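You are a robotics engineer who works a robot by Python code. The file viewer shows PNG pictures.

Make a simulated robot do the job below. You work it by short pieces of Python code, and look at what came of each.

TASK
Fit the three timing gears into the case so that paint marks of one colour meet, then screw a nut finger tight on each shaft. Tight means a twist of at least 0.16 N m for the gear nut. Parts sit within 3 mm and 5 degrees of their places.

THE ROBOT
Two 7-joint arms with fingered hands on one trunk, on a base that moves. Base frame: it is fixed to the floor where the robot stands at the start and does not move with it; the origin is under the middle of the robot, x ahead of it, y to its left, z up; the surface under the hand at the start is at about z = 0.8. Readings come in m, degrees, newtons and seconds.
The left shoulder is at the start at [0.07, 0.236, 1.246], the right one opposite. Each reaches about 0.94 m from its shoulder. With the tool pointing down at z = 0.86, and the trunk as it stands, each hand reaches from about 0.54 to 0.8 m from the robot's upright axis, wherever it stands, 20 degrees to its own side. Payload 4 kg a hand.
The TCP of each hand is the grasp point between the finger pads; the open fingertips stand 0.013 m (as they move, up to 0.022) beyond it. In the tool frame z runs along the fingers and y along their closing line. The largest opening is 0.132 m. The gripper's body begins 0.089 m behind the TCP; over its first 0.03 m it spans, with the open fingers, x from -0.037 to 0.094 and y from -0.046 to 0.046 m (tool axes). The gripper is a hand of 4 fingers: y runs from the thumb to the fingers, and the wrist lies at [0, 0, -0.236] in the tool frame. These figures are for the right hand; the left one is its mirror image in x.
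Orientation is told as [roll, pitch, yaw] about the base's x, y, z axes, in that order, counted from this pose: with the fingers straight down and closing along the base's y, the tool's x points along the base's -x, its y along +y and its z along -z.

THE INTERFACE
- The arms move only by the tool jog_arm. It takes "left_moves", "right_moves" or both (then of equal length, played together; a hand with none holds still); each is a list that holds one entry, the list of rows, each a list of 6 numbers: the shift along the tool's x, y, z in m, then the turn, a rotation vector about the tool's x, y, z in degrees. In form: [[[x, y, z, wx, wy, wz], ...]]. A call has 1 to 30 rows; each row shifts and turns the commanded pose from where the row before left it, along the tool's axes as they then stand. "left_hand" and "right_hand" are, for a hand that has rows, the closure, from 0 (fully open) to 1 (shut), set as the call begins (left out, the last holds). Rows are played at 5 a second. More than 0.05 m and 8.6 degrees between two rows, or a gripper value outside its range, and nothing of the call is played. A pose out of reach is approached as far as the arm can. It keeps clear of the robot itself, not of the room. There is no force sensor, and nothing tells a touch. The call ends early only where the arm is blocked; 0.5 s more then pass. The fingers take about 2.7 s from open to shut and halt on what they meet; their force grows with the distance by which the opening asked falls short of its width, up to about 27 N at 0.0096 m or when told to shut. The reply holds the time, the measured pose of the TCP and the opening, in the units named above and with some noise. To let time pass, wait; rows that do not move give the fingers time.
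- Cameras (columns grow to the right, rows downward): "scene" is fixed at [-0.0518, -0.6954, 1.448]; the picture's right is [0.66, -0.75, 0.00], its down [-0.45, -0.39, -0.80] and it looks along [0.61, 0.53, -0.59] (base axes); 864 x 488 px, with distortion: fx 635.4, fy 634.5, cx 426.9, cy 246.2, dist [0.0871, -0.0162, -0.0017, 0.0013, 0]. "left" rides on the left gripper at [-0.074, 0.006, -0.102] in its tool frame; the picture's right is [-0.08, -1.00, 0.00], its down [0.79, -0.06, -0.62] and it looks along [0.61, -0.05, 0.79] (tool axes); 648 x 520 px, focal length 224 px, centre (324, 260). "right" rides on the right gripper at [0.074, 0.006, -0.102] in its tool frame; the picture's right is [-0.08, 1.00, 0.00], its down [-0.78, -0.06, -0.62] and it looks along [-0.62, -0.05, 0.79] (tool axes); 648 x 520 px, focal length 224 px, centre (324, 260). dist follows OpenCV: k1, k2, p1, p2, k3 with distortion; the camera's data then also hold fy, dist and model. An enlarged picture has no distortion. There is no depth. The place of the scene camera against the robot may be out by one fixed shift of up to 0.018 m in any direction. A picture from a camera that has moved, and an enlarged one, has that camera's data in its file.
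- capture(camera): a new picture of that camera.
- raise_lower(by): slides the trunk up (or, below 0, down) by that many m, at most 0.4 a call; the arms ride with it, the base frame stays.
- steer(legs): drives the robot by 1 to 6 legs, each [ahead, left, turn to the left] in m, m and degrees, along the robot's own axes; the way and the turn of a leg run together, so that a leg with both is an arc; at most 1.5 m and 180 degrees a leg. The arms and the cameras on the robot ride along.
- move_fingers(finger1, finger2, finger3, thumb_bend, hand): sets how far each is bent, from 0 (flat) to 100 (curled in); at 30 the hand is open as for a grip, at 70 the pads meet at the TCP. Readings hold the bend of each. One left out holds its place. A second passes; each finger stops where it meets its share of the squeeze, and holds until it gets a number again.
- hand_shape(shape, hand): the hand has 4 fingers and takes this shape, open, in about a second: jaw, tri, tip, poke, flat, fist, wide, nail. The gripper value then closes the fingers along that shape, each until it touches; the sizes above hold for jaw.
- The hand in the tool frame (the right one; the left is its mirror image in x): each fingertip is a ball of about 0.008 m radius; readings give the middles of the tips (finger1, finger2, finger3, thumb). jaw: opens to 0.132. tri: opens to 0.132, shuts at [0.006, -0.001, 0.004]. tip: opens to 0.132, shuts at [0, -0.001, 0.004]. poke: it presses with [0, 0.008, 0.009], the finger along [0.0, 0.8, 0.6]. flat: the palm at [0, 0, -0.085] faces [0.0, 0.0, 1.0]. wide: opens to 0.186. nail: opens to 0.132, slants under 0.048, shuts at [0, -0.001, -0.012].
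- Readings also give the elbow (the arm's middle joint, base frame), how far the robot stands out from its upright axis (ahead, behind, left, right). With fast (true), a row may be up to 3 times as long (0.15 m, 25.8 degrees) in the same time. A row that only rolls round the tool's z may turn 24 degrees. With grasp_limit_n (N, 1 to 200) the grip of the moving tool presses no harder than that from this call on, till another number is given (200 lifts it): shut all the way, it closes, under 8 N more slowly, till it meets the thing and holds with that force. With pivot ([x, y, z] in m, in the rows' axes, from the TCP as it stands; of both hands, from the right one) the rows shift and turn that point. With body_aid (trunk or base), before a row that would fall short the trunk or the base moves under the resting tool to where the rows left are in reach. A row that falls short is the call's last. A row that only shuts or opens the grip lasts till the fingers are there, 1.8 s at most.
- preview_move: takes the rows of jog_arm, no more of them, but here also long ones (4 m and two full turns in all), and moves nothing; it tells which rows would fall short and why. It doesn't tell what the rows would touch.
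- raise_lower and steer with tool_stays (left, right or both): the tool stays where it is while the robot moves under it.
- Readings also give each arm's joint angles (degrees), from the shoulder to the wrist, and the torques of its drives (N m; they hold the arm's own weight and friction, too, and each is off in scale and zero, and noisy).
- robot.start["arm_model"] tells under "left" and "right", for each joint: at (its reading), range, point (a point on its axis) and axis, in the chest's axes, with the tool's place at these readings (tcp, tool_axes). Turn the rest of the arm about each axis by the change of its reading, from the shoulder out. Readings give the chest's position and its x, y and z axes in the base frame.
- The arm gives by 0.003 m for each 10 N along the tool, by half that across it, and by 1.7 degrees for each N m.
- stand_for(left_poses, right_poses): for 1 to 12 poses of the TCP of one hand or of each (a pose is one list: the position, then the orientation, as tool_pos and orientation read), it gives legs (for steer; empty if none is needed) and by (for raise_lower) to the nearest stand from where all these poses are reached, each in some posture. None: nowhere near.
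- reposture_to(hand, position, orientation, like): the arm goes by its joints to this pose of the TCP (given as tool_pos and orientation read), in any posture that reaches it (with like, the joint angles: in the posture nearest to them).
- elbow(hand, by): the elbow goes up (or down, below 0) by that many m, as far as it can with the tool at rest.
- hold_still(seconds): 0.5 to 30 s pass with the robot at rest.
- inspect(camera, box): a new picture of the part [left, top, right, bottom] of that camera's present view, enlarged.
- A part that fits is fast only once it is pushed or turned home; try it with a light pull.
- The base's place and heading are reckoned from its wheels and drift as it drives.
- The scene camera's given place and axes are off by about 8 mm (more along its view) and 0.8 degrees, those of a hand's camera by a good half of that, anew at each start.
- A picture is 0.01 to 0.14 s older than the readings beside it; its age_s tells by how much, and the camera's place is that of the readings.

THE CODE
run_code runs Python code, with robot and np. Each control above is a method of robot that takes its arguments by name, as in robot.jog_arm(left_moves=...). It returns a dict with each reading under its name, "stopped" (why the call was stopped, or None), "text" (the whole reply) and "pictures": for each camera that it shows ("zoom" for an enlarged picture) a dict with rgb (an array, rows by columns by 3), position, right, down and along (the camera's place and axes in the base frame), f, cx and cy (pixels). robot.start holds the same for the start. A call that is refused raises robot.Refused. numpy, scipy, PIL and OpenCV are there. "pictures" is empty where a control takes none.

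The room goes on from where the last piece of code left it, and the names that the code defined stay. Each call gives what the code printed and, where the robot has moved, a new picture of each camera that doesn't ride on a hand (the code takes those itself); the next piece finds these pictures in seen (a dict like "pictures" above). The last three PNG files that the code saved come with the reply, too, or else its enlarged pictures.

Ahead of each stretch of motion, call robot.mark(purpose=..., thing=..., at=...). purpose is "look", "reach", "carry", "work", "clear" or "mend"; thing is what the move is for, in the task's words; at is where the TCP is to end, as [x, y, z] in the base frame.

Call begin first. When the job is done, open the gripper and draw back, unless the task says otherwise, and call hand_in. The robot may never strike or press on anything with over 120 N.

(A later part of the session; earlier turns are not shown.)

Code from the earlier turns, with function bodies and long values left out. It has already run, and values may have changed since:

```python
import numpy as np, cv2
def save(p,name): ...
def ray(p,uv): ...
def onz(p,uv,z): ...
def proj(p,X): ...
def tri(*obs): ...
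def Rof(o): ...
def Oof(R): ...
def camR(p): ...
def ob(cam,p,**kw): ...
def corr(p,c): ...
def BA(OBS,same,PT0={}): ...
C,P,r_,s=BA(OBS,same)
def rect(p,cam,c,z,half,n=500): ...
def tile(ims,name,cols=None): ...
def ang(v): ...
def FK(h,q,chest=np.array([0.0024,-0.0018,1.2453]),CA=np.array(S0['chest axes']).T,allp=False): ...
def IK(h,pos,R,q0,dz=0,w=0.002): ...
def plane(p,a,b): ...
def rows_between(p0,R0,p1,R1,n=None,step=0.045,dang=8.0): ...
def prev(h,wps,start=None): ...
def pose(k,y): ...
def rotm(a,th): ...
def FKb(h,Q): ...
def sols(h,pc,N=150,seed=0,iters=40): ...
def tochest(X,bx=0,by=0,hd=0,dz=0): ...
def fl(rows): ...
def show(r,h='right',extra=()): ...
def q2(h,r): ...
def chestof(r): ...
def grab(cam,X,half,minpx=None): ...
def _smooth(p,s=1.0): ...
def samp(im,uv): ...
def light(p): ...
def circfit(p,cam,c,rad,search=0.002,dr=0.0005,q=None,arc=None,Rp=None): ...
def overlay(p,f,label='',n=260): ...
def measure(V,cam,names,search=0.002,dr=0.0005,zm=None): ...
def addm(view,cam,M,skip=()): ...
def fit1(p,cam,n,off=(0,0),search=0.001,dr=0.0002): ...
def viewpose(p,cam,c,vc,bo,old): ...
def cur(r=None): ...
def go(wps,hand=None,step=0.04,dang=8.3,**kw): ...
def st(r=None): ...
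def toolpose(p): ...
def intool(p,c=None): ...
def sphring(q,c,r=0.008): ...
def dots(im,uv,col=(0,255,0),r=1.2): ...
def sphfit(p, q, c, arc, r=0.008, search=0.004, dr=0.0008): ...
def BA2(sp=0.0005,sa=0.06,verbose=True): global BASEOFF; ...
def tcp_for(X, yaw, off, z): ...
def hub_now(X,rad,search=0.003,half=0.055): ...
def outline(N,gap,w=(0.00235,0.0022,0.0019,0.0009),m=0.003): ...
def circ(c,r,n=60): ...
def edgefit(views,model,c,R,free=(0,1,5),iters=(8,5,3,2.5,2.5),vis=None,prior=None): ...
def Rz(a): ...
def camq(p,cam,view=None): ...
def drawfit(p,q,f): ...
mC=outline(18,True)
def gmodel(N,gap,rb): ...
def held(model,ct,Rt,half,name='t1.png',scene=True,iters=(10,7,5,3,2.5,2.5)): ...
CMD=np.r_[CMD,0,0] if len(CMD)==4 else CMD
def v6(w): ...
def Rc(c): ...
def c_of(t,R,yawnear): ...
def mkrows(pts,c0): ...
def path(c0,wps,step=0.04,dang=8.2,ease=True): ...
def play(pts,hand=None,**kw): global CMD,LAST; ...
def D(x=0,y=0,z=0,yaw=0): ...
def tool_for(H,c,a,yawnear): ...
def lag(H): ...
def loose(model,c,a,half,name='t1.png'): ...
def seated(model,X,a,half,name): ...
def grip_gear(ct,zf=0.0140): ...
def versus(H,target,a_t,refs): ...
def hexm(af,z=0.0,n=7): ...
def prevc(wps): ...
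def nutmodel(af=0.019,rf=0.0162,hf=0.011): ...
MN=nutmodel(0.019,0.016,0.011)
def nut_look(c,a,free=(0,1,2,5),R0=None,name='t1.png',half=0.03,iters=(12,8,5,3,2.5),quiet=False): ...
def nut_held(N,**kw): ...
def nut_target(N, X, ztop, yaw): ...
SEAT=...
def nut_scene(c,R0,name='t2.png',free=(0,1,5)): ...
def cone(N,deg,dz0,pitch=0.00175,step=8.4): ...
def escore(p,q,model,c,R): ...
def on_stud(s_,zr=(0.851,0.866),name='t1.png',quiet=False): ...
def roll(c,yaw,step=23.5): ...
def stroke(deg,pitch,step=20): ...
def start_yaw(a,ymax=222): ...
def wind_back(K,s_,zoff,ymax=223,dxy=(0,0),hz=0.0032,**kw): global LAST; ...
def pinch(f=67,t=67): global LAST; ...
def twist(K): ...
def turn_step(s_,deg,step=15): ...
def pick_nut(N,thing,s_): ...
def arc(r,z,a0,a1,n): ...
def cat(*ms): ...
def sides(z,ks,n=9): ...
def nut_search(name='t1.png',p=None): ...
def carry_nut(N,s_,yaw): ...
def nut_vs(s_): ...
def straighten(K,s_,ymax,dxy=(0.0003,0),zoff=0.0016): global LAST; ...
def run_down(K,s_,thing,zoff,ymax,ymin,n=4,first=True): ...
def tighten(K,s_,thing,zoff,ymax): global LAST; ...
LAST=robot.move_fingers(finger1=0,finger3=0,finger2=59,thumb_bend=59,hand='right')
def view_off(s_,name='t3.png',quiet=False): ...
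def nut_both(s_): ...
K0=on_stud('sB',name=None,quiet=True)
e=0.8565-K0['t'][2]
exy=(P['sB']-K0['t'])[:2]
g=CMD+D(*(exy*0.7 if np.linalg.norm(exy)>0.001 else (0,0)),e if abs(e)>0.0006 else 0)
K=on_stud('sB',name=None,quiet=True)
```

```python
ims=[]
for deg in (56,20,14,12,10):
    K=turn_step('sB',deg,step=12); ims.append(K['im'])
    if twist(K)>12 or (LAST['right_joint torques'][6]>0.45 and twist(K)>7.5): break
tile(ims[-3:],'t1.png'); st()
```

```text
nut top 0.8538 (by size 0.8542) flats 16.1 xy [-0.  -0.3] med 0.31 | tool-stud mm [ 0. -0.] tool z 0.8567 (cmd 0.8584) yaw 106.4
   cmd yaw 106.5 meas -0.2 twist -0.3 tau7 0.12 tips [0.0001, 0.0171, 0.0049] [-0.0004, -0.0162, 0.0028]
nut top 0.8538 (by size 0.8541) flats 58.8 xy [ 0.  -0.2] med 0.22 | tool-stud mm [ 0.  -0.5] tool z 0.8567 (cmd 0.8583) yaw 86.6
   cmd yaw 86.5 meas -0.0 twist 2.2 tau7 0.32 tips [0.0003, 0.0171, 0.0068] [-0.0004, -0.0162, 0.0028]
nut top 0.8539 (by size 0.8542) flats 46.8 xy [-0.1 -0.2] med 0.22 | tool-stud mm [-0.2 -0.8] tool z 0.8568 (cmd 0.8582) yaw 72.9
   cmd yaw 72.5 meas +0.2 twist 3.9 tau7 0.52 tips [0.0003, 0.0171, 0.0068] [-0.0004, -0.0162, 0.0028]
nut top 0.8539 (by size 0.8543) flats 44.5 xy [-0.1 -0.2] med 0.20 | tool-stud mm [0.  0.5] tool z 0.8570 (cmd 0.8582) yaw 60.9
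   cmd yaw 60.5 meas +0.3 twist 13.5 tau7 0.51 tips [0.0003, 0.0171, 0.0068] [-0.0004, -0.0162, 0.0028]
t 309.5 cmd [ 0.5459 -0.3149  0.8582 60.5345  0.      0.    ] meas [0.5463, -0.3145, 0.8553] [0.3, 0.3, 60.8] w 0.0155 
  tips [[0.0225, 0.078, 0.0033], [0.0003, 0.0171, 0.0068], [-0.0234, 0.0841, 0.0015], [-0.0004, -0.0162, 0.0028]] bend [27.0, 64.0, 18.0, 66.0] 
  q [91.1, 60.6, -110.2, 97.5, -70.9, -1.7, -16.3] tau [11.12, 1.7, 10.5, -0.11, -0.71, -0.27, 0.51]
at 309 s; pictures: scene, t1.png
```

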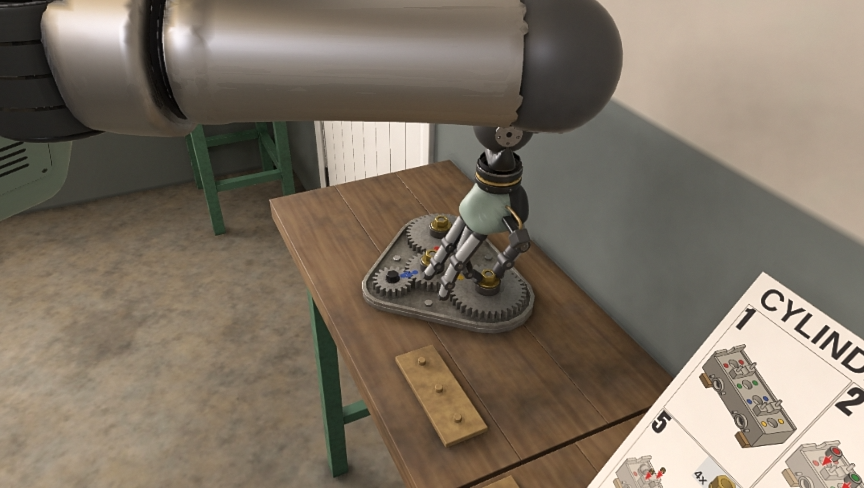

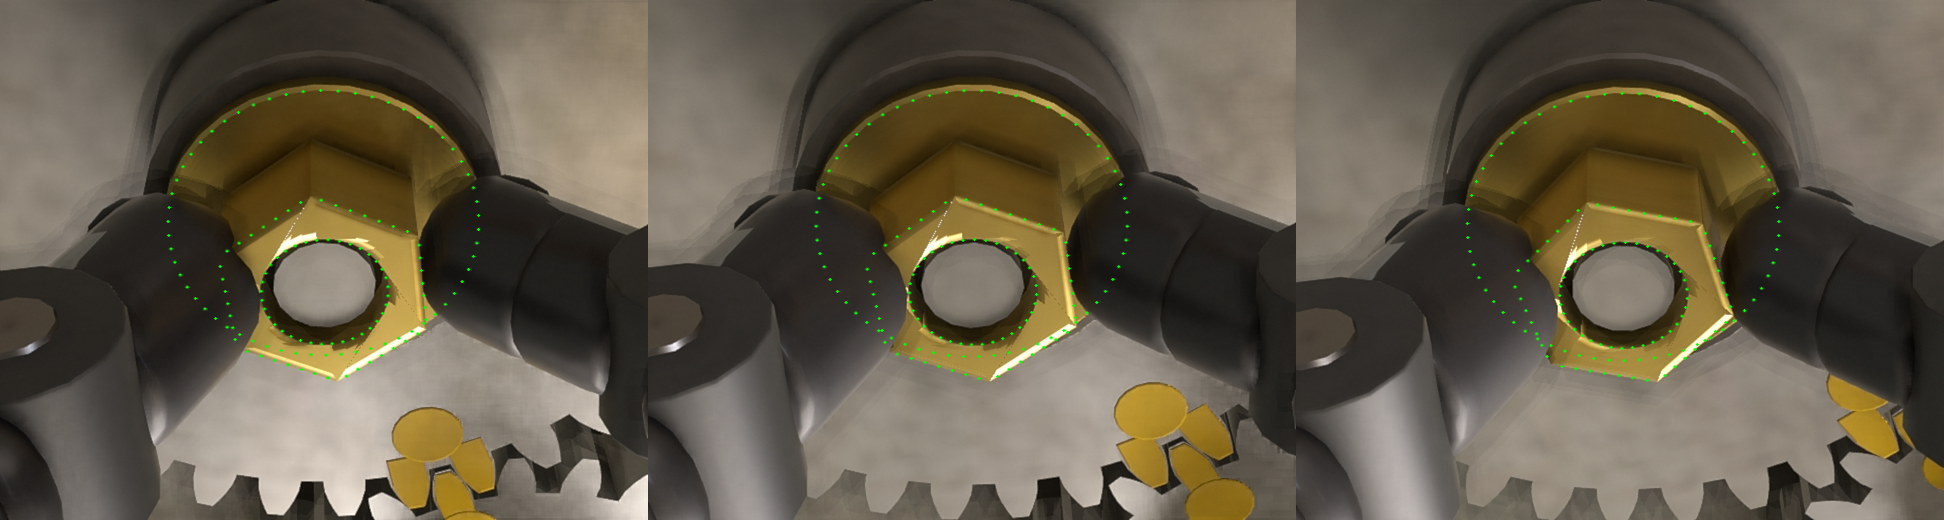

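```python
robot.mark(purpose='clear',thing='third nut',at=[float(CMD[0]),float(CMD[1]),0.88])
LAST=robot.move_fingers(finger1=0,finger3=0,finger2=59,thumb_bend=59,hand='right')
K3=on_stud('sB',name='t1.png'); lagv=K3['t']-CMD[:3]; print(lagv)
g=np.r_[P['sI'][:2]-lagv[:2],0.8567-lagv[2],96,0,0]
robot.mark(purpose='reach',thing='second nut',at=list(map(float,g[:3])))
pts=[CMD+D(z=0.005),CMD+D(z=0.016)]
pts+=path(pts[-1],[CMD+D(z=0.036,yaw=4),g+D(z=0.04,yaw=-4),g+D(z=0.015)],step=0.025)
pts+=[g+D(z=0.005),g]
print(np.array(pts)[:,:4]); r=play(pts); st()
```

```text
gear seen off by mm [ 1.72 -0.26 -0.32] angle 100.55 med 0.28 298
nut top 0.8539 (by size 0.8542) flats 44.7 xy [-0.1 -0.2] med 0.19 | tool-stud mm [-1.2 -0.7] tool z 0.8559 (cmd 0.8582) yaw 60.4
[-0.0027 -0.0008 -0.0023]
[[ 0.5459 -0.3149  0.8632 60.5345]
 [ 0.5459 -0.3149  0.8742 60.5345]
 [ 0.5448 -0.3089  0.8824 63.9329]
 [ 0.5413 -0.2895  0.8889 71.1772]
 [ 0.5376 -0.2685  0.891  78.4216]
 [ 0.5339 -0.2476  0.8897 85.6659]
 [ 0.5305 -0.2283  0.883  92.9102]
 [ 0.5296 -0.2231  0.874  96.    ]
 [ 0.5296 -0.2231  0.864  96.    ]
 [ 0.5296 -0.2231  0.859  96.    ]]
t 313.2 cmd [ 0.5296 -0.2231  0.859  96.      0.      0.    ] meas [0.5292, -0.2242, 0.8553] [0.1, 0.0, 95.7] w 0.1196 
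  tips [[0.0228, 0.1035, -0.0124], [0.0005, 0.0261, 0.0046], [-0.0231, 0.1033, -0.0135], [0.0005, -0.028, 0.003]] bend [0.0, 59.0, 1.0, 58.0] 
  q [90.6, 51.3, -110.4, 103.4, -70.6, -4.3, -36.4] tau [13.36, -0.02, 12.08, 0.66, 0.04, -0.06, 0.06]
at 313 s; pictures: scene, t1.png
```

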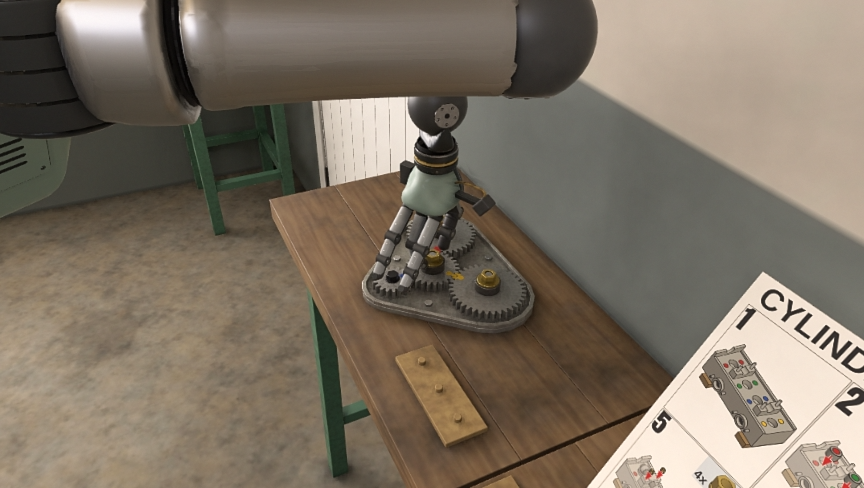

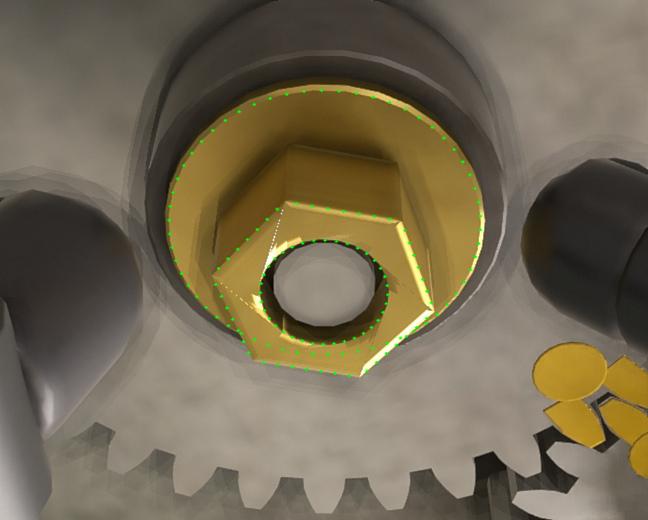

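```python
K0=on_stud('sI')
```

```text
gear seen off by mm [ 0.2   0.81 -1.02] angle 157.26 med 0.24 191
nut top 0.8538 (by size 0.8544) flats 6.2 xy [-0.1 -0.4] med 0.33 | tool-stud mm [ 1.6 -0.4] tool z 0.8567 (cmd 0.8590) yaw 95.9
at 313 s; pictures: t1.png
```

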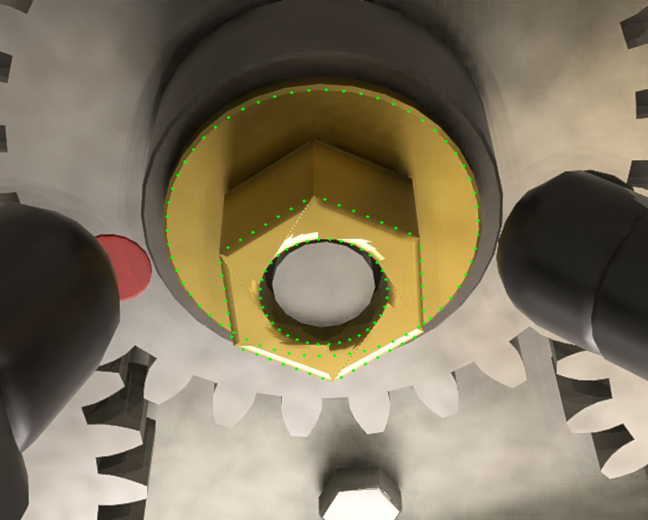

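```python
robot.mark(purpose='work',thing='second nut',at=[0.5283,-0.2235,0.857])
g=CMD+D(-0.0013,0,0); play([g]*11,hand=1.0); st(); K=on_stud('sI',name=None,quiet=True); ims=[K['im']]
for deg,bias in ((14,0.0009),(12,0.0004),(10,0.0002)):
    sh=Rc(CMD)@[bias,0,0]; pts=[CMD+D(sh[0],sh[1],0,-deg)*u for u in (0.5,1.0)]
    r=play(pts); K=on_stud('sI',name=None,quiet=True); ims.append(K['im'])
    print(f"   cmd yaw {CMD[3]:.1f} meas {(r['right_orientation'][2]-CMD[3]+180)%360-180:+.1f} twist {twist(K):.1f} tau7 {r['right_joint torques'][6]} tips {r['right_fingertips'][1]} {r['right_fingertips'][3]}")
    if twist(K)>13 or r['right_joint torques'][6]>0.55: break
tile(ims,'t1.png',2)
```

```text
t 315.9 cmd [ 0.5283 -0.2231  0.859  96.      0.      0.    ] meas [0.5275, -0.2246, 0.8547] [0.7, 0.1, 95.8] w 0.0156 
  tips [[0.0235, 0.0782, 0.0028], [0.0002, 0.0171, 0.005], [-0.0232, 0.0814, 0.002], [0.0006, -0.0161, 0.0032]] bend [25.0, 65.0, 24.0, 66.0] 
  q [90.6, 51.2, -110.4, 103.2, -70.9, -3.8, -36.6] tau [14.1, -0.32, 12.85, 0.19, 0.11, -0.27, 0.15]
nut top 0.8537 (by size 0.8538) flats 5.8 xy [-0.  -0.1] med 0.31 | tool-stud mm [ 0.2 -0.9] tool z 0.8569 (cmd 0.8590) yaw 96.0
nut top 0.8538 (by size 0.8543) flats 56.9 xy [-0.2 -0.3] med 0.25 | tool-stud mm [-0.2 -1.9] tool z 0.8570 (cmd 0.8590) yaw 82.4
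   cmd yaw 82.0 meas +0.2 twist 4.5 tau7 0.59 tips [0.0005, 0.0162, 0.0055] [0.0006, -0.0161, 0.0032]
at 317 s; pictures: scene, t1.png
```

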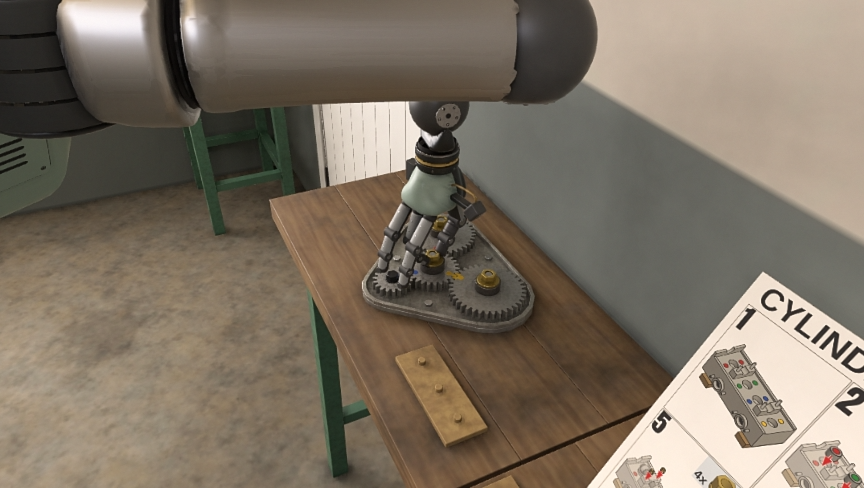

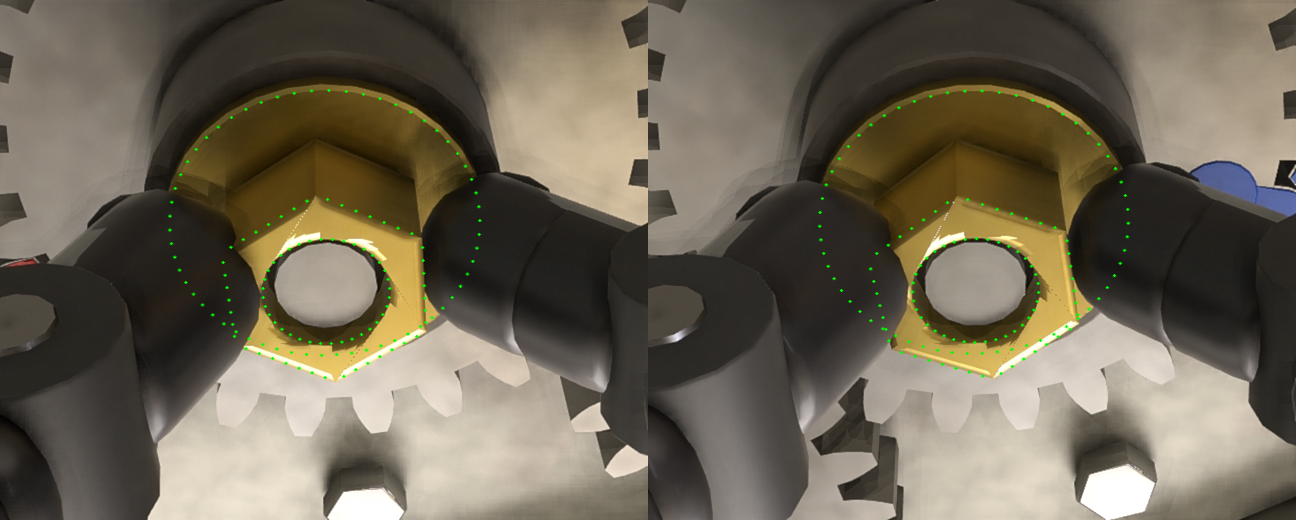

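```python
K=turn_step('sI',8,step=4); i0=K['im']
end=np.array([0.44,-0.33,1.02,40,0,0])
robot.mark(purpose='clear',thing='second nut',at=list(map(float,end[:3])))
LAST=robot.move_fingers(finger1=0,finger3=0,finger2=58,thumb_bend=58,hand='right')
K=on_stud('sI',name=None); tile([i0,K['im']],'t1.png')
pts=[CMD+D(z=0.005),CMD+D(z=0.018),CMD+D(z=0.04)]
txt=robot.preview_move(right_moves=fl(mkrows(pts+path(pts[-1],[CMD+D(z=0.14),end]),CMD)))['text'].split('\n')[0]; print(txt)
```

```text
nut top 0.8537 (by size 0.8541) flats 56.7 xy [-0.  -0.3] med 0.19 | tool-stud mm [ 0.3 -0.6] tool z 0.8572 (cmd 0.8589) yaw 74.4
   cmd yaw 74.0 meas +0.2 twist 12.3 tau7 0.41 tips [0.0005, 0.0162, 0.0055] [0.0006, -0.0161, 0.0032]
 gear seen off by mm [ 0.36  0.42 -0.59] angle 157.24 med 0.29 203
nut top 0.8537 (by size 0.8543) flats 57.2 xy [-0.2 -0.4] med 0.24 | tool-stud mm [ 0.3 -1.3] tool z 0.8573 (cmd 0.8589) yaw 73.9
every row is in reach
at 319 s; pictures: scene, t1.png
```

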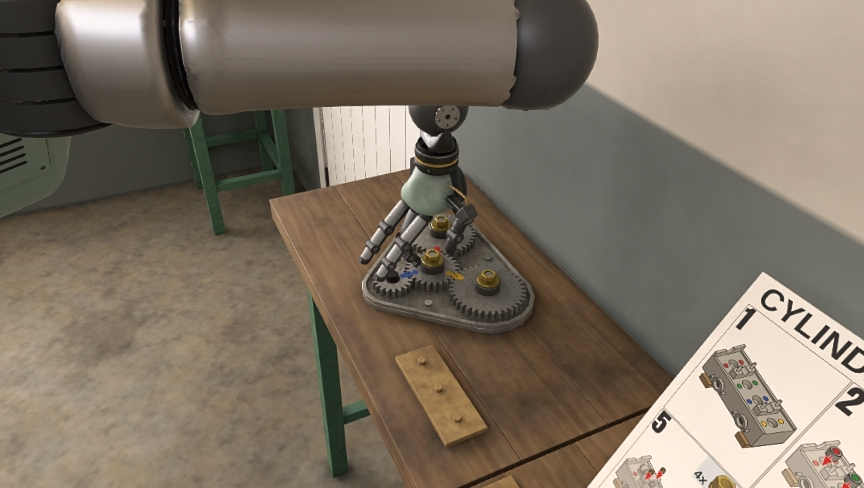

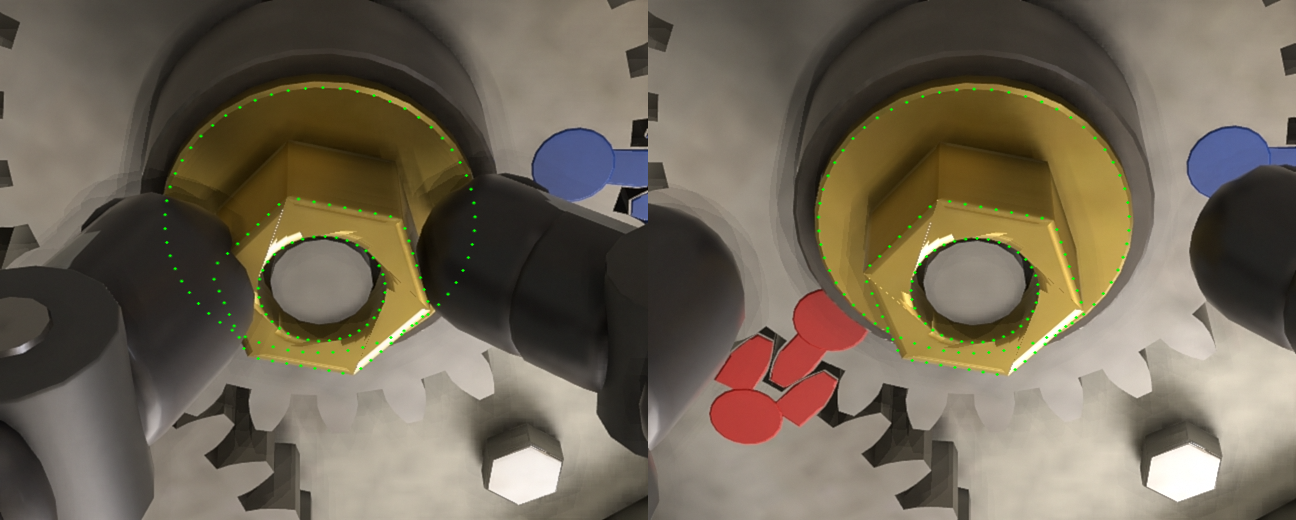

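```python
end=np.array([0.47,-0.14,1.04,55,0,0])
robot.mark(purpose='clear',thing='timing gears and nuts',at=list(map(float,end[:3])))
pts=[CMD+D(z=0.006),CMD+D(z=0.022),CMD+D(z=0.05)]; pts+=path(pts[-1],[CMD+D(z=0.14),end])
txt=robot.preview_move(right_moves=fl(mkrows(pts,CMD)))['text'].split('\n')[0]; print(txt); assert 'every row' in txt
r=play(pts,hand=0.0); st()
```

```text
every row is in reach
t 321.0 cmd [ 0.47 -0.14  1.04 55.    0.    0.  ] meas [0.4682, -0.1396, 1.0374] [-0.1, -0.1, 54.7] w 0.1314 
  tips [[0.0225, 0.1032, -0.0131], [0.0008, 0.0746, 0.0052], [-0.0231, 0.1016, -0.0113], [0.0009, -0.0758, 0.0028]] bend [1.0, 30.0, 1.0, 30.0] 
  q [122.9, 42.2, -118.3, 123.6, -72.6, 16.9, 31.1] tau [12.08, -4.25, 11.2, -1.79, -0.06, -0.06, -0.09]
at 321 s; pictures: scene
```

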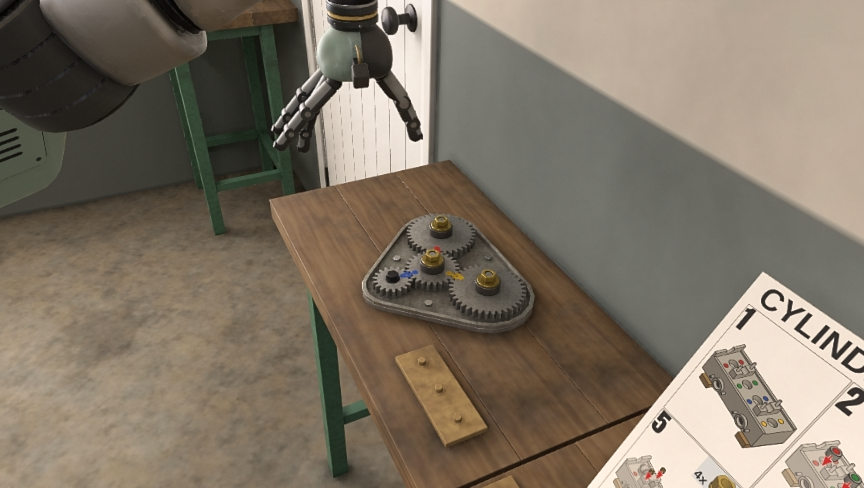

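```python
for s_ in ('sI','sB','sA'):
    m,c,a,h=SEAT[s_]; seated((m[0][:-80],m[1][:-80]),P[s_],a,h,'t3.png')
    s=grab('scene',P[s_],0.02); qs=camq(s,'scene')
    _,z,a=max((escore(s,qs,MN,np.r_[P[s_][:2],z],Rz(a)),z,a) for z in np.arange(0.852,0.857,0.0003) for a in range(0,60,3))
    f=edgefit([(s,qs)],MN,np.r_[P[s_][:2],z],Rz(a),free=(2,5),iters=(3,2.5,2.5)); print('  nut',s_,round(f['c'][2],4),round(f['e'][2]%60,1))
pc=grab('scene',P['cc'],0.04); f=edgefit([(pc,camq(pc,'scene'))],mC,P['cc'],Rz(-23.6)); print('crank',f['c'],f['e'])
save(grab('scene',P['sI']+[0.025,-0.012,-0.02],0.14),'t1.png'); save(grab('right',P['sI']+[0.0,-0.0,-0.025],0.075),'t2.png'); save(robot.capture(camera='right')['pictures']['right'],'t3.png')
```

```text
seated [ 0.5268 -0.224   0.8266] [  0.     0.   157.07] 0.33 | z if centred 0.8265050556417961 157.06
  nut sI 0.8538 57.1
seated [ 0.5444 -0.3151  0.8266] [  0.     0.   100.45] 0.46 | z if centred 0.82655312516843 100.26
  nut sB 0.8535 44.5
seated [ 0.6058 -0.1753  0.8266] [   0.      0.   -148.83] 0.45 | z if centred 0.8264230531499915 -148.71
  nut sA 0.8534 32.1
crank [ 0.4664 -0.1975  0.8266] [  0.       0.     -23.5465]
at 321 s; pictures: t1.png, t2.png, t3.png
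```

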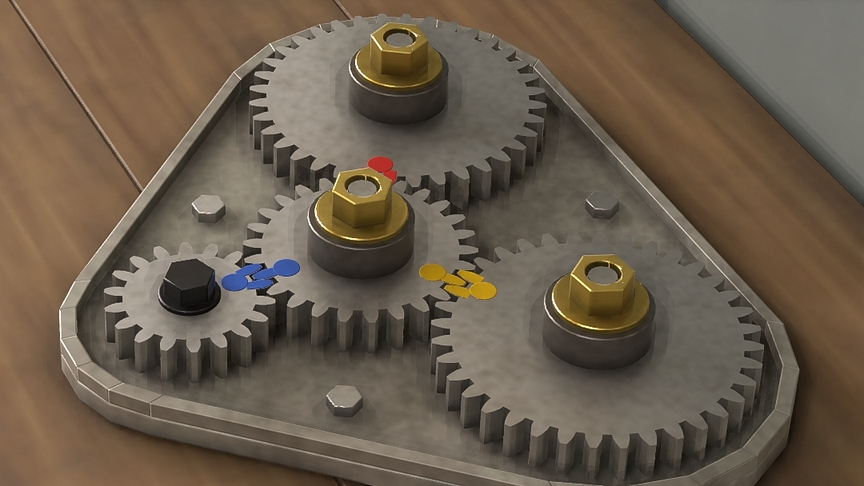

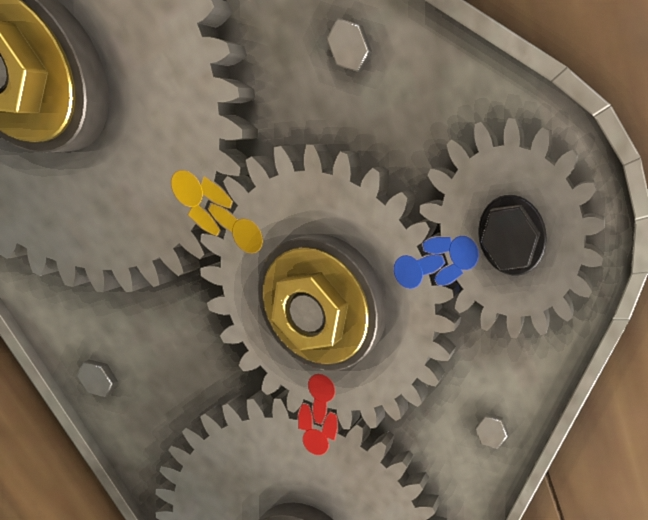

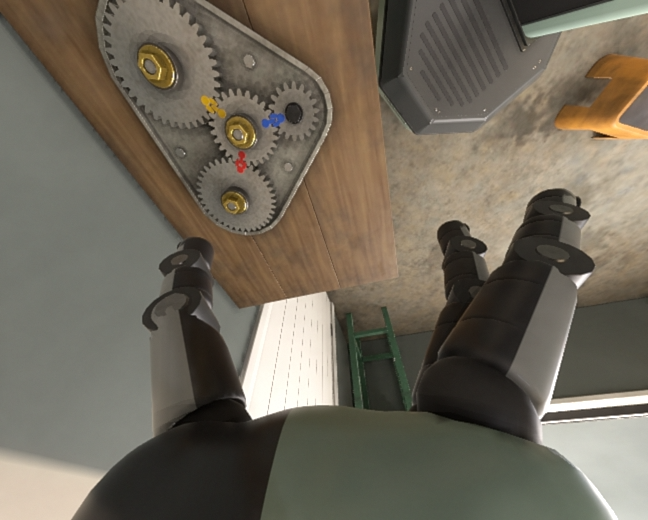

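Request:
hand_in()

```text
Handed in.
```

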